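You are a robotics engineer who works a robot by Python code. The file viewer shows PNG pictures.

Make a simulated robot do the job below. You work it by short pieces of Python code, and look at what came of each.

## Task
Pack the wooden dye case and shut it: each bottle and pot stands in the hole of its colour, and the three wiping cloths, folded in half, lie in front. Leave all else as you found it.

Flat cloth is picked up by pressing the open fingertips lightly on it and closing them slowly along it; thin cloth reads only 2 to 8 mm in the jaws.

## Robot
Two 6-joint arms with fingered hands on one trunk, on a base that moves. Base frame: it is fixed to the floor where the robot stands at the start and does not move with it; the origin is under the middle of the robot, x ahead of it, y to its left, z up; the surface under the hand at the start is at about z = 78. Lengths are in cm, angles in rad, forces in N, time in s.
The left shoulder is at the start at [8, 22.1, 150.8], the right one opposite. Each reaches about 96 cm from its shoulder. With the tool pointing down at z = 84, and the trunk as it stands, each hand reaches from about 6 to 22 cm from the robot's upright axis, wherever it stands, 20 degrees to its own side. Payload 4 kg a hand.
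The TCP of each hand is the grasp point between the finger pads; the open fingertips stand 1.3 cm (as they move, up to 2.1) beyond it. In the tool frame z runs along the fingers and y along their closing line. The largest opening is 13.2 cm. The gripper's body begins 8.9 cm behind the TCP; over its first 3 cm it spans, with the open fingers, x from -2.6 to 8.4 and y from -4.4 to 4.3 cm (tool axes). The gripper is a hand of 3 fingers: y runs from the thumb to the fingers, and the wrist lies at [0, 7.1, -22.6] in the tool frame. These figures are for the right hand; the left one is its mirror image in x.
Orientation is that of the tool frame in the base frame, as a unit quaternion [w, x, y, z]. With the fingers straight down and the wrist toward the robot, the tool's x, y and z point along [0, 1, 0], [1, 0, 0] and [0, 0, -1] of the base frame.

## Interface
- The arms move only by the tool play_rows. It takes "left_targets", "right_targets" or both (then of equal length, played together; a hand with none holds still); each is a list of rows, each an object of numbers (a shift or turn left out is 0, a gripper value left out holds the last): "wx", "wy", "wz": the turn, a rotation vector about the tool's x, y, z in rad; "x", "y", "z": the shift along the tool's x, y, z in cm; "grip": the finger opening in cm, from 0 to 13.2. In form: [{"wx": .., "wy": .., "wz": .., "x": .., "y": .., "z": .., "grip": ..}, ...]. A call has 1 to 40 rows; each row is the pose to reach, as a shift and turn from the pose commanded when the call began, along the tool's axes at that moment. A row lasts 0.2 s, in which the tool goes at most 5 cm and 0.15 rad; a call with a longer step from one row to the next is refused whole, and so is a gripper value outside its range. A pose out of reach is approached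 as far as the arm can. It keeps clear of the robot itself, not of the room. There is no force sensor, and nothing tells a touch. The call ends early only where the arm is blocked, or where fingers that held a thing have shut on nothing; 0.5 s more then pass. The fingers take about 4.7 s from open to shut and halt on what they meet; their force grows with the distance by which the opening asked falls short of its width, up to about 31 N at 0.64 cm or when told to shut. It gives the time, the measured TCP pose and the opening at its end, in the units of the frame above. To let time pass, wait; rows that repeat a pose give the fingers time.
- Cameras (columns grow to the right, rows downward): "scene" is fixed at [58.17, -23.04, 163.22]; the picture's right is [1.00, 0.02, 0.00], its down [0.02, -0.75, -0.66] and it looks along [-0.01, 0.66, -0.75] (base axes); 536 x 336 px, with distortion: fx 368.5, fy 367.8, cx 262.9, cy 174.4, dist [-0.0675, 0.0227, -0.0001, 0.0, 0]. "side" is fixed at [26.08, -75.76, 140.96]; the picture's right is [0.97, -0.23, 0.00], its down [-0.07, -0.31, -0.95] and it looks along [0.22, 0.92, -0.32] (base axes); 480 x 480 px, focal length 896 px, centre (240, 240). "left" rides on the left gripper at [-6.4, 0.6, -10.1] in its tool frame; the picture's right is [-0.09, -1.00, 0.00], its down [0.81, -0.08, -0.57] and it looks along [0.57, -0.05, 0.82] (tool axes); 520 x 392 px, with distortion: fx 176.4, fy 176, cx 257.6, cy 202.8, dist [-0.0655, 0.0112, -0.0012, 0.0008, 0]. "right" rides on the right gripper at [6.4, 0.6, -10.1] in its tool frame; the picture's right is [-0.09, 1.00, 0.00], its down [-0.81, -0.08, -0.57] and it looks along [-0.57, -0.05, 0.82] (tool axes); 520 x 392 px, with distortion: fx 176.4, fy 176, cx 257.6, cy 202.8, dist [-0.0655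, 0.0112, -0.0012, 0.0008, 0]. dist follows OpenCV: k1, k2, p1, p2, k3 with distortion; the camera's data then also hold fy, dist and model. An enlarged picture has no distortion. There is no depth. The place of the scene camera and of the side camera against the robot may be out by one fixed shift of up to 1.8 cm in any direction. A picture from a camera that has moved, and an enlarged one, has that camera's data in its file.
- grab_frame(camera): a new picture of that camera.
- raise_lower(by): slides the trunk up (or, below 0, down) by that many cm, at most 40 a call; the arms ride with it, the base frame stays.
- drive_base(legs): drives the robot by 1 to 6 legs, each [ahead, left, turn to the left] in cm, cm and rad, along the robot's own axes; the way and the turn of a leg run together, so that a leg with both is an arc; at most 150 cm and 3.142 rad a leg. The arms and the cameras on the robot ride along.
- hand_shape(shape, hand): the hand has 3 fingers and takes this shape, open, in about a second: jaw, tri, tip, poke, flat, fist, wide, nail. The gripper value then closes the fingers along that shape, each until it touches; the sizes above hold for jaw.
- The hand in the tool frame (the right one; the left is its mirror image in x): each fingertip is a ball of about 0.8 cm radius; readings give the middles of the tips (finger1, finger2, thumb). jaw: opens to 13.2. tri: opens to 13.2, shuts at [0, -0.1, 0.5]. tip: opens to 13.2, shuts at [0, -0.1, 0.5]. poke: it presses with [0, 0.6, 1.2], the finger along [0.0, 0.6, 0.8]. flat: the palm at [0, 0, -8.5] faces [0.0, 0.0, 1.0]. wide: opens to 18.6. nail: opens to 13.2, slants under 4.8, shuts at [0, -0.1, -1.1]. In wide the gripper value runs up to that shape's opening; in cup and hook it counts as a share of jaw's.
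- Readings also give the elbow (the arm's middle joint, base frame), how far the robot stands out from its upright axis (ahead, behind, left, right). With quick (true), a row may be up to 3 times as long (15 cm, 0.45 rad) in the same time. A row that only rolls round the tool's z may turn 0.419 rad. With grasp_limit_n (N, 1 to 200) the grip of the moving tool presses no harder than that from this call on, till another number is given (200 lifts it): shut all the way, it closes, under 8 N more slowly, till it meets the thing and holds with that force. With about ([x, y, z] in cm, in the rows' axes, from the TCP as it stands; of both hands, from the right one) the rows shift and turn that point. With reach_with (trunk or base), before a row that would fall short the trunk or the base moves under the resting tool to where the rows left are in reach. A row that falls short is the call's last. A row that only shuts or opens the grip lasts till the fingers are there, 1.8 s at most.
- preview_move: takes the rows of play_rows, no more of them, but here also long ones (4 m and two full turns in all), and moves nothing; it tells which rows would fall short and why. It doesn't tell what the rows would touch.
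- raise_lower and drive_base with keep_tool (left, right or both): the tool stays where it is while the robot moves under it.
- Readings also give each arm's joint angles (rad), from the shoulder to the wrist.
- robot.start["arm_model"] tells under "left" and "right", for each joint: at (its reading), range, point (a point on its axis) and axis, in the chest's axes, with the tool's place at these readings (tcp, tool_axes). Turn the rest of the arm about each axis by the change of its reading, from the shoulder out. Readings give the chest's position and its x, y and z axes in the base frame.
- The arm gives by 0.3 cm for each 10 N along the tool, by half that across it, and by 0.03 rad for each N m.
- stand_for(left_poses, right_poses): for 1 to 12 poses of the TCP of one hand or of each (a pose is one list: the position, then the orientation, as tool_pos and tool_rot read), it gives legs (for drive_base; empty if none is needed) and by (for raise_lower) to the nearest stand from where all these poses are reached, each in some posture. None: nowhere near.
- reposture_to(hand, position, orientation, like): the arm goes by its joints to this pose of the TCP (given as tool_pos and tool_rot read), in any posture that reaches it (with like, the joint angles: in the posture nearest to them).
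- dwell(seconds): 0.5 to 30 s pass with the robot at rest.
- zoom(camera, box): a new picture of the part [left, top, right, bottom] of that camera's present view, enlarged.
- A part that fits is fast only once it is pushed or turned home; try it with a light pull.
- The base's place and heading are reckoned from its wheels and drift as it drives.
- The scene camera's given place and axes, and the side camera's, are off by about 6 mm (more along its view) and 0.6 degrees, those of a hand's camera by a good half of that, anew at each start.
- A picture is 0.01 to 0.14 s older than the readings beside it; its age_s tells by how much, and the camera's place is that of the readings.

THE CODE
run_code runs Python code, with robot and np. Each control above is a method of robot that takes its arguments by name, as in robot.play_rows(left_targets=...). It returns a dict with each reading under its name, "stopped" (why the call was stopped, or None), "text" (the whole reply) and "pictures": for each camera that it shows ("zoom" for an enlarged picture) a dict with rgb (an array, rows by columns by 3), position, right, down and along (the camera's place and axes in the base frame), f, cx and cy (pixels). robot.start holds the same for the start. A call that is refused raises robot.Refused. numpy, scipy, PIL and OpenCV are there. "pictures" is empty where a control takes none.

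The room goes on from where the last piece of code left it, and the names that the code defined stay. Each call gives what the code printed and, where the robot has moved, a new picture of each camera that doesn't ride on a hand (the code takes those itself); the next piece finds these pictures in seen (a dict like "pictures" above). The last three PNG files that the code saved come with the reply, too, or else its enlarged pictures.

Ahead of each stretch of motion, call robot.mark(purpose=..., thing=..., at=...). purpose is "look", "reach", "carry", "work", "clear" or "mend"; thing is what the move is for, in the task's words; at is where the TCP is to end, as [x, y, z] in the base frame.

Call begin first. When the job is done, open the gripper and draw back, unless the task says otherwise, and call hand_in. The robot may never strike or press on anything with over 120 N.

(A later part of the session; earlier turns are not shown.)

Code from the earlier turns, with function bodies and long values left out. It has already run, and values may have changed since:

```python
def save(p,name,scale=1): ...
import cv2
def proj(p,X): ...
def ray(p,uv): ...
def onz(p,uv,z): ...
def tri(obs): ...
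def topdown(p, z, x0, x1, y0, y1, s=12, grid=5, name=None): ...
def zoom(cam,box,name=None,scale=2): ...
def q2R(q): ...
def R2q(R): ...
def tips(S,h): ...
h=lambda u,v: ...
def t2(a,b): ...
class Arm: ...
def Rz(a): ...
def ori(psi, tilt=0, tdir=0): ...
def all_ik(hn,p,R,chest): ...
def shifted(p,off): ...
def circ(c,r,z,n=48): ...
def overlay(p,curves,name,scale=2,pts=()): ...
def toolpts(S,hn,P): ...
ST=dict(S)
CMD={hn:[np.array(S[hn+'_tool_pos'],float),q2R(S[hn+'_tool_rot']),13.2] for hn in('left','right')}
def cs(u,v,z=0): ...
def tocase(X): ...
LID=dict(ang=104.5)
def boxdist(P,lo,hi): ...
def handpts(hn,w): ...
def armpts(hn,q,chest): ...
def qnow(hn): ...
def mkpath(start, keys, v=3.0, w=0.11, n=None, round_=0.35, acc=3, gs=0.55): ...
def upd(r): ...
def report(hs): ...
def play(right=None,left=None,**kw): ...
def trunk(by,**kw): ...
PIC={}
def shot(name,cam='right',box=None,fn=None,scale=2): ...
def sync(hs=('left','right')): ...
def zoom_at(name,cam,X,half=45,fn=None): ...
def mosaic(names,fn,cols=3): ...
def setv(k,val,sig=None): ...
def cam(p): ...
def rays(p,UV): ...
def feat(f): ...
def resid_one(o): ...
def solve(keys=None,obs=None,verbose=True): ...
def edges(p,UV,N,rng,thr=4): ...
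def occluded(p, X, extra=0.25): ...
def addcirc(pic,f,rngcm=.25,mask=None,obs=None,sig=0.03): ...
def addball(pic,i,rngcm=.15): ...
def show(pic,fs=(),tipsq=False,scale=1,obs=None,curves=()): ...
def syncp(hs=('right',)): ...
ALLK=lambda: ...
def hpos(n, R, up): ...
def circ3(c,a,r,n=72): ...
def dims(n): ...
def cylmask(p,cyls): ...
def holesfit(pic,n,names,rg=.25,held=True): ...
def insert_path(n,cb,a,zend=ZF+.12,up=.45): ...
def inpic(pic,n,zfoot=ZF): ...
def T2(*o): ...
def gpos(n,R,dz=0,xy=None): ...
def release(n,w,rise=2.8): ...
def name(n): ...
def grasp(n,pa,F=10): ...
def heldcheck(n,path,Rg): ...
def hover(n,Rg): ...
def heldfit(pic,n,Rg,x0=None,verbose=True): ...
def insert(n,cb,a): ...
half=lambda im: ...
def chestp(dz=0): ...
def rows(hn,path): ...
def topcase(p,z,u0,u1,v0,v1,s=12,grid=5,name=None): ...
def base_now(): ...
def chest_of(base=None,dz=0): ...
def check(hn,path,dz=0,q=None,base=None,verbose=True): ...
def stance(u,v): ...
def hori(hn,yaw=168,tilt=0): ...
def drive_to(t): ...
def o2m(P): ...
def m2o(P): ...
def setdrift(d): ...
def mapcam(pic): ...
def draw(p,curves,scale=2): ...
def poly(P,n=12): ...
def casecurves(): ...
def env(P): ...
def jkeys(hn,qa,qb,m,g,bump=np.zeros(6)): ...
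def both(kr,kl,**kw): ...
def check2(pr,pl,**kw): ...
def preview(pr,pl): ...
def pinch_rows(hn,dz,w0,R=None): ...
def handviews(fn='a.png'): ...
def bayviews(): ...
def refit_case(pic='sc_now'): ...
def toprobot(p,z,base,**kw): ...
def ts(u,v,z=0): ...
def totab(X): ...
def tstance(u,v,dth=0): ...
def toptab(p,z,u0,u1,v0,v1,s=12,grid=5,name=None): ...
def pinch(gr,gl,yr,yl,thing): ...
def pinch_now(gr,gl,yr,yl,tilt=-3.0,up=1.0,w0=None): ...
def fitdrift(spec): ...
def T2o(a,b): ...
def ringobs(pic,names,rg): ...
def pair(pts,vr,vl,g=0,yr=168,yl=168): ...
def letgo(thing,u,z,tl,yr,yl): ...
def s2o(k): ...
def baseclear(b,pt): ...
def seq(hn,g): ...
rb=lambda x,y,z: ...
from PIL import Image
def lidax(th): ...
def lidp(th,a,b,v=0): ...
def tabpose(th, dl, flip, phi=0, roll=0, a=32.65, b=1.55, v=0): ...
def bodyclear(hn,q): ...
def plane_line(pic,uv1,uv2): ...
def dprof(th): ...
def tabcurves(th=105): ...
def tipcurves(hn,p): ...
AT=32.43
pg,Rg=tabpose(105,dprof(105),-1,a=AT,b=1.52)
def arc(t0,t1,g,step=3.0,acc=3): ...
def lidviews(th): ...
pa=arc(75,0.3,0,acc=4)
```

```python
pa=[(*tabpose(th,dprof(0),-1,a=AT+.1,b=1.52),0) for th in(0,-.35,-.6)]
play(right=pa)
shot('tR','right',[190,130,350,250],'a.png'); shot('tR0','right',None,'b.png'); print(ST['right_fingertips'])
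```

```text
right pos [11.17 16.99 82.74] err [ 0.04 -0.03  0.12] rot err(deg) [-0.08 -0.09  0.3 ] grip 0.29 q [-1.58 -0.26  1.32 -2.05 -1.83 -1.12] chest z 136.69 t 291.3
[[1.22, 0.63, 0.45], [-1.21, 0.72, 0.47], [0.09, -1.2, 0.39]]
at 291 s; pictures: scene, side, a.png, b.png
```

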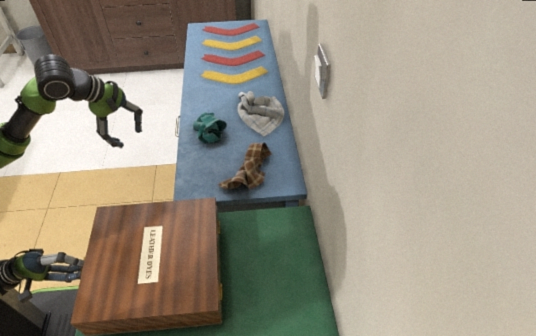

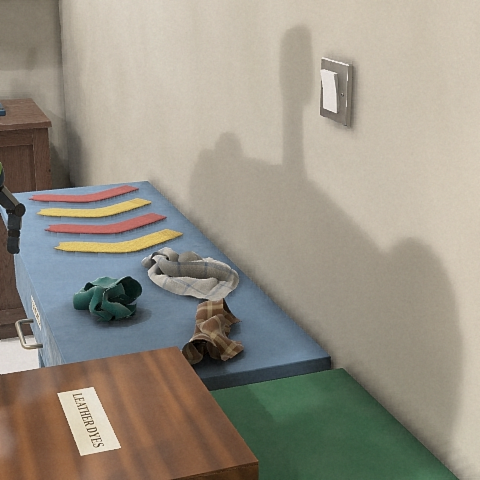

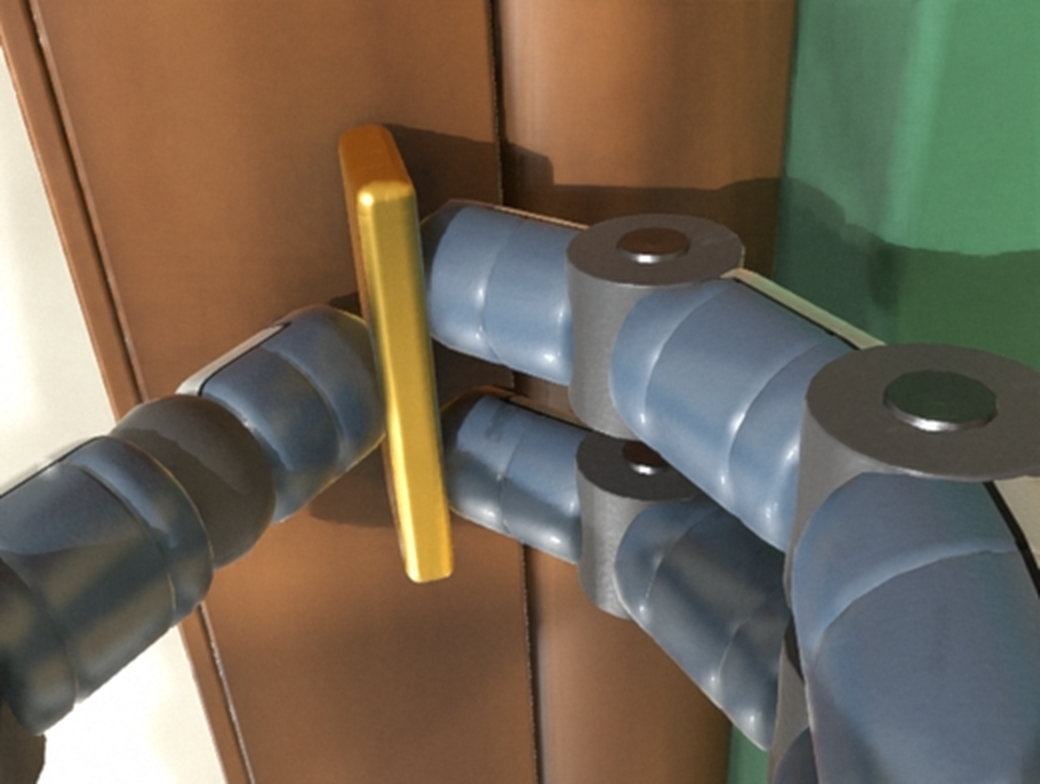

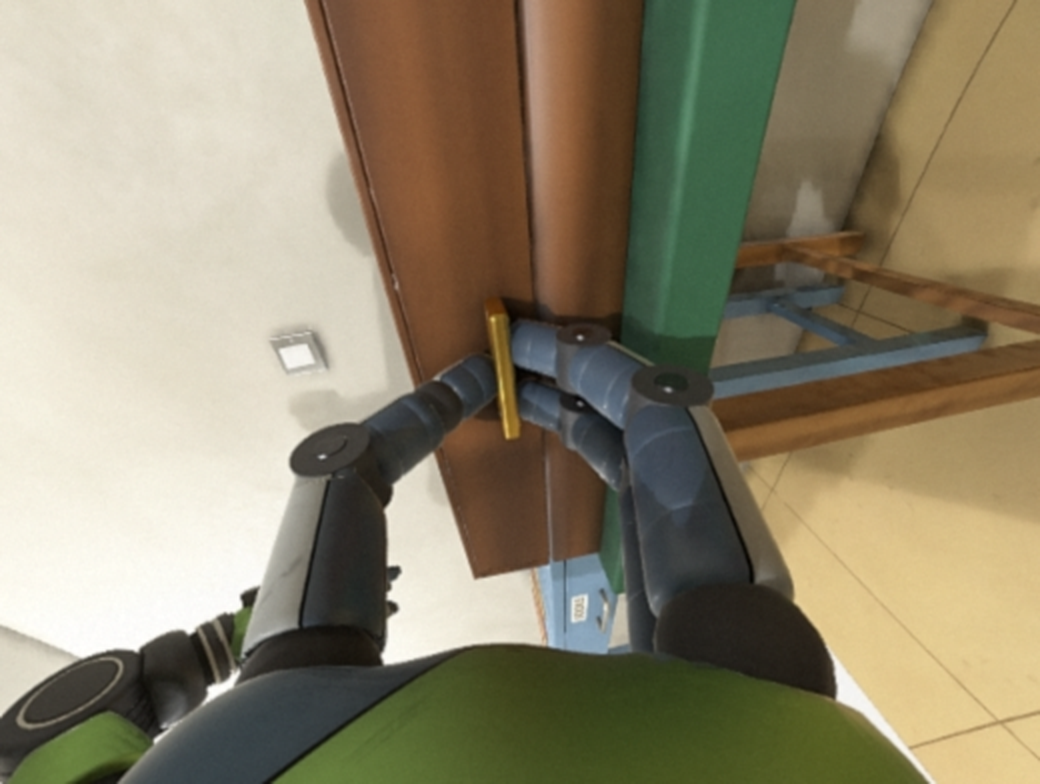

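```python
p0,R0c,_=CMD['right']
k=[(p0-R0c[:,2]*1.0+[0,0,.15],R0c,2.4,.7),(p0-R0c[:,2]*4+[0,0,.6],R0c,3.2,1.5),(cs(-35,-7,91),hori('right',180,58),5.0),(cs(-35.5,-12,96),hori('right',178,45),6.0)]
st=[p0+[0,0,.1],R0c,1.8]
pr=[tuple(st)]+mkpath(st,k,v=2.4,acc=2,round_=.25)
check('right',pr); print(robot.preview_move(right_targets=rows('right',pr))['text'][:200])
for p,R,g in pr[:6]: print(tocase(p).round(2),round(g,2))
```

```text
right 14 rows; ikerr 0.01 margin -0.12 (13, 0) dq 0.16 q [-1.99 -0.77  2.45 -1.52 -2.02 -1.63] {'hand-lid': (-0.0, 0, 12), 'hand-case': (0.7, 0, 0), 'hand-table': (1.0, 0, 2)}
right hand would fall short: row 9, 10, 11, 12, 13, 14 (row 9: joint 1 at its end (1 is at the shoulder); short by 2.4 cm and 0.087 rad; no clear posture reaches the last pose from here; it does with 
[-28.82  -0.    82.72] 1.8
[-28.98  -0.    82.76] 1.9
[-29.55  -0.    82.89] 2.21
[-30.59  -0.    83.19] 2.6
[-31.87  -0.11  83.69] 2.97
[-32.86  -0.84  84.67] 3.36
at 291 s; pictures: scene, side
```

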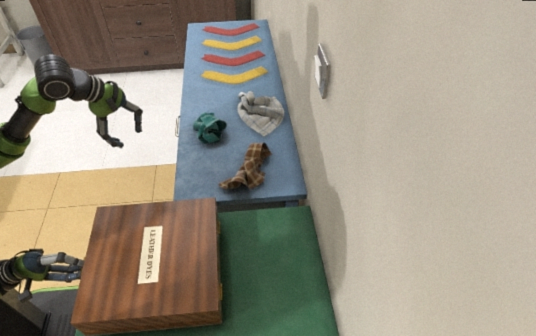

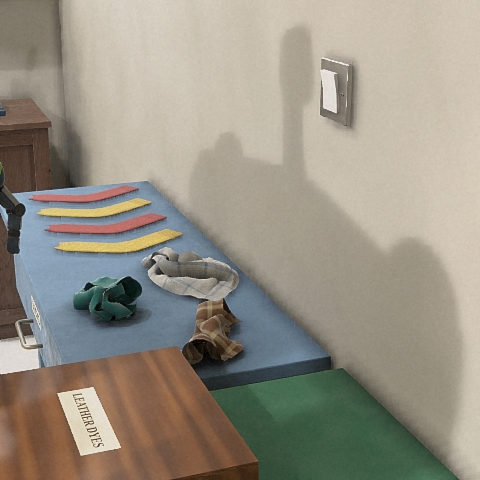

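```python
for end in[(cs(-32.5,0,97),hori('right',180,45)),(cs(-33,1,98),hori('right',180,35)),(cs(-33,0,99),hori('right',172,30))]:
    k=[(p0-R0c[:,2]*1.0+[0,0,.15],R0c,2.4,.7),(p0-R0c[:,2]*4+[0,0,.6],R0c,3.2,1.5),(cs(-33.3,0,90),hori('right',180,60),5.0),(*end,7.0)]
    pr=[tuple(st)]+mkpath(st,k,v=2.4,acc=2,round_=.25)
    check('right',pr); print(robot.preview_move(right_targets=rows('right',pr))['text'][:200].split('\n')[0])
```

```text
right 14 rows; ikerr 0.01 margin 0.08 (7, 0) dq 0.16 q [-1.64 -0.41  2.31 -1.51 -1.66 -1.89] {'hand-lid': (-0.0, 0, 12), 'hand-case': (0.7, 0, 0), 'hand-table': (1.0, 0, 2)}
every row is in reach
right 14 rows; ikerr 0.00 margin 0.08 (6, 0) dq 0.16 q [-1.57 -0.35  2.39 -1.33 -1.68 -2.04] {'hand-lid': (-0.0, 0, 12), 'hand-case': (0.7, 0, 0), 'hand-table': (1.0, 0, 2)}
every row is in reach
right 15 rows; ikerr 0.00 margin 0.08 (6, 0) dq 0.16 q [-1.5  -0.31  2.45 -1.28 -1.78 -2.03] {'hand-lid': (-0.0, 0, 12), 'hand-case': (0.7, 0, 0), 'hand-table': (1.0, 0, 2)}
every row is in reach
at 291 s; pictures: scene, side
```

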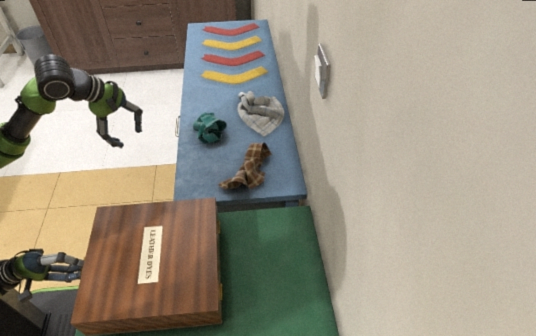

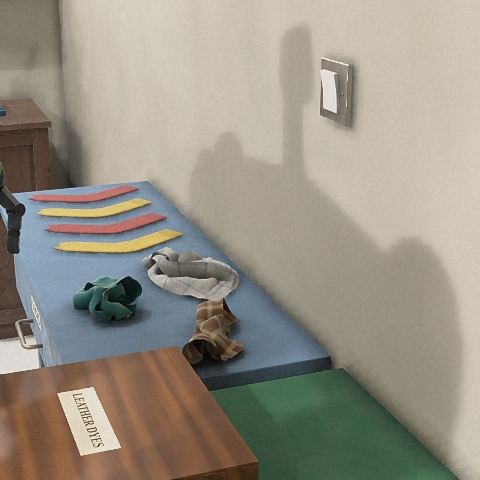

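```python
shot('ref2','scene',[60,190,240,336])
end=(cs(-33,0.5,99),hori('right',180,42))
st=[p0,R0c,2.0]
k=[(p0-R0c[:,2]*1.0+[0,0,.2],R0c,2.5,.7),(p0-R0c[:,2]*4+[0,0,.6],R0c,3.2,1.5),(cs(-33.3,0,90),hori('right',180,60),5.0),(*end,7.0)]
pr=[tuple(st)]+mkpath(st,k,v=2.4,acc=2,round_=.25)
check('right',pr)
robot.mark(purpose='clear',thing='lid of the dye case',at=end[0].round(1).tolist())
play(right=pr)
shot('ref3','scene',[60,190,240,336],'a.png'); shot('fR','right',None,'b.png')
zoom_at('fz','right',cs(-27.3,0,81.5),60,'c.png')
a=np.asarray(PIC['ref2']['rgb']).astype('float32').mean(2); b=np.asarray(PIC['ref3']['rgb']).astype('float32').mean(2)
print(cv2.phaseCorrelate(a[40:320,200:460].copy(),b[40:320,200:460].copy()))
```

```text
right 14 rows; ikerr 0.00 margin 0.08 (7, 0) dq 0.16 q [-1.64 -0.37  2.37 -1.47 -1.69 -1.99] {'hand-lid': (-0.0, 0, 12), 'hand-case': (0.7, 0, 6), 'hand-table': (0.9, 1, 2)}
right pos [ 6.94 16.9  98.9 ] err [ 0.02 -0.   -0.1 ] rot err(deg) [ 0.15 -0.05 -0.23] grip 6.89 q [-1.63 -0.37  2.37 -1.47 -1.68 -1.98] chest z 136.69 t 296.3
((-0.011464127476529029, 0.029172022765294514), 0.8859646366824829)
at 296 s; pictures: scene, side, a.png, b.png, c.png
```

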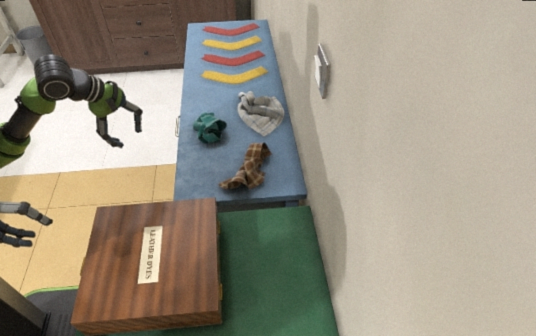

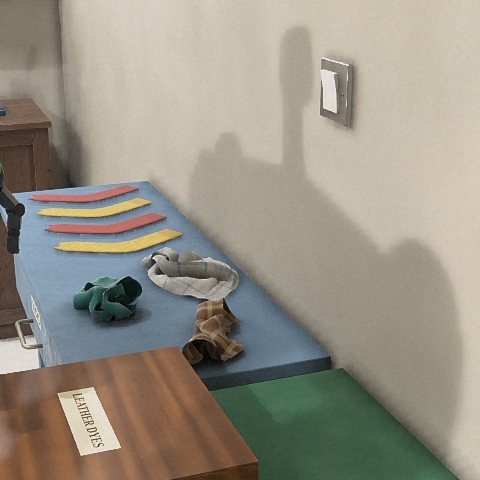

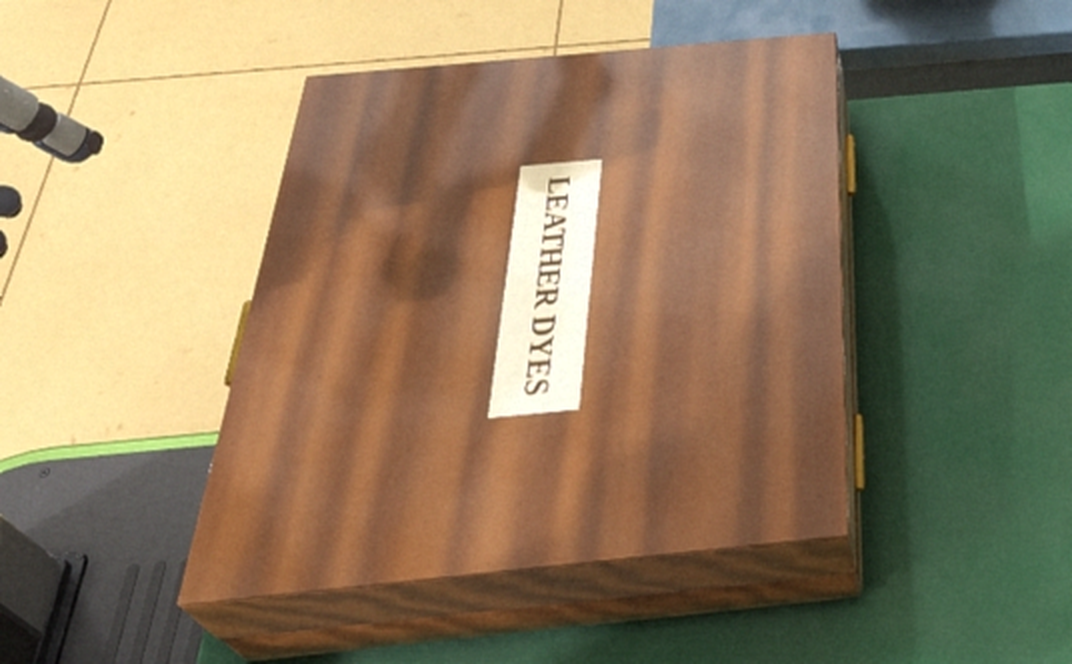

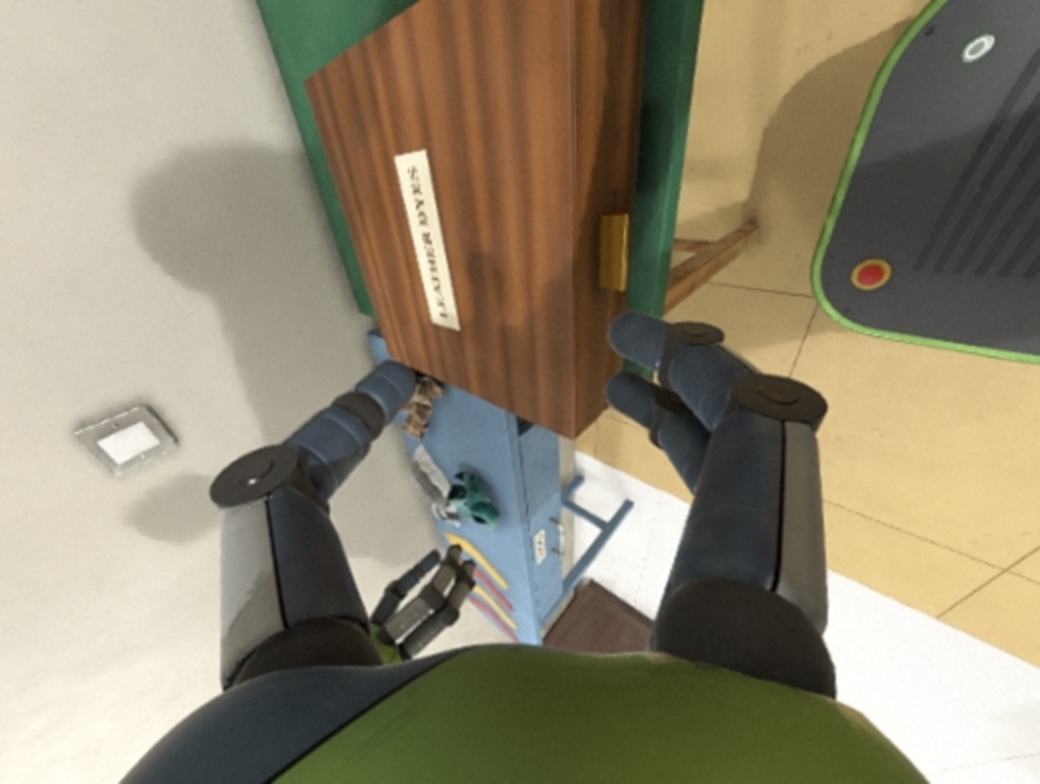

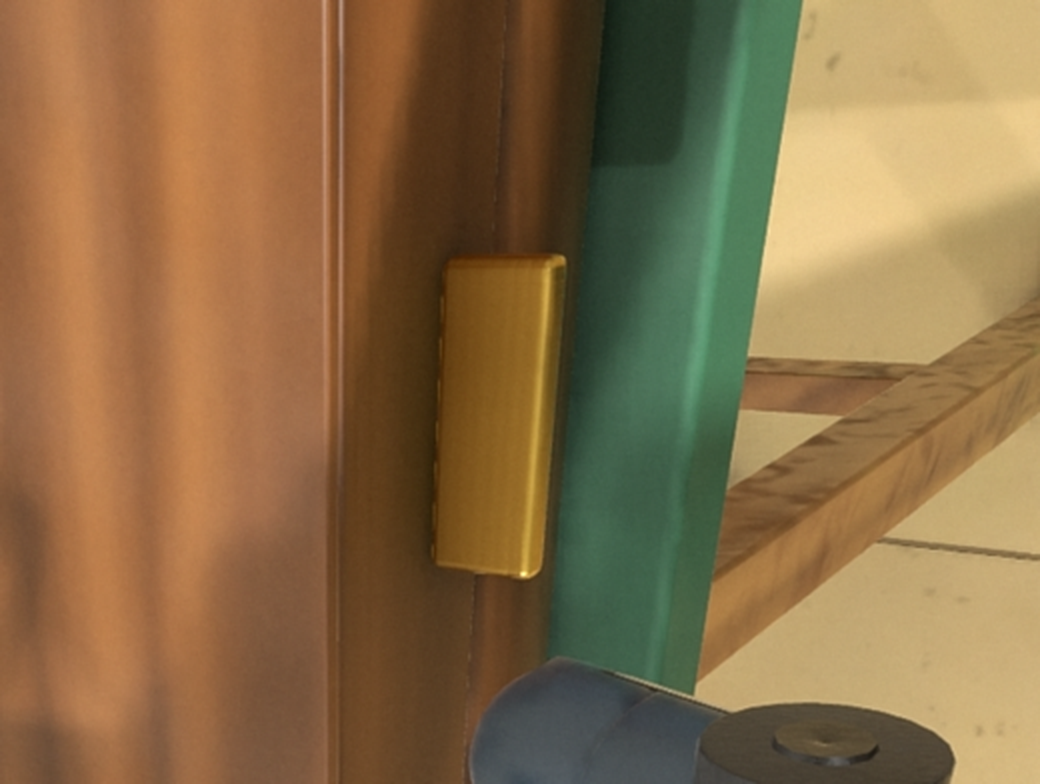

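```python
s0=robot.start['pictures']; shot('e1','scene'); shot('e2','side')
mosaic([np.asarray(s0['scene']['rgb']),np.asarray(PIC['e1']['rgb'])],'a.png',2)
mosaic([np.asarray(s0['side']['rgb']),np.asarray(PIC['e2']['rgb'])],'b.png',2)
```

```text
at 296 s; pictures: a.png, b.png
```

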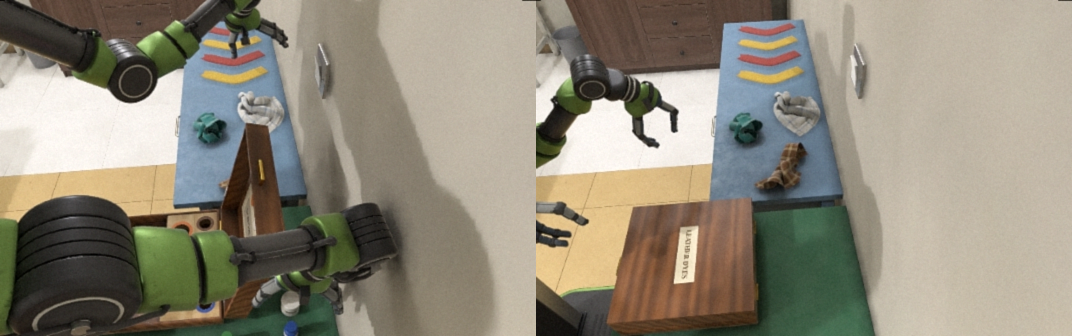

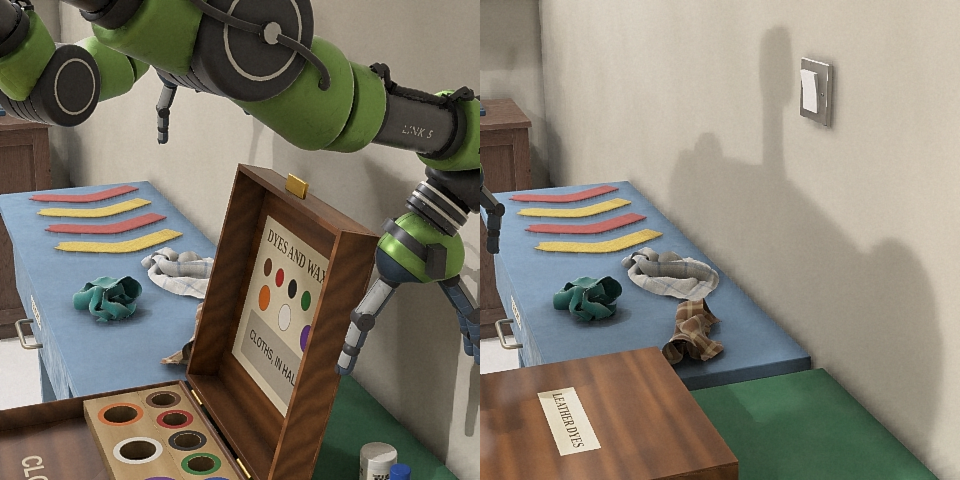

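Request:
hand_in()

```text
Handed in.
```

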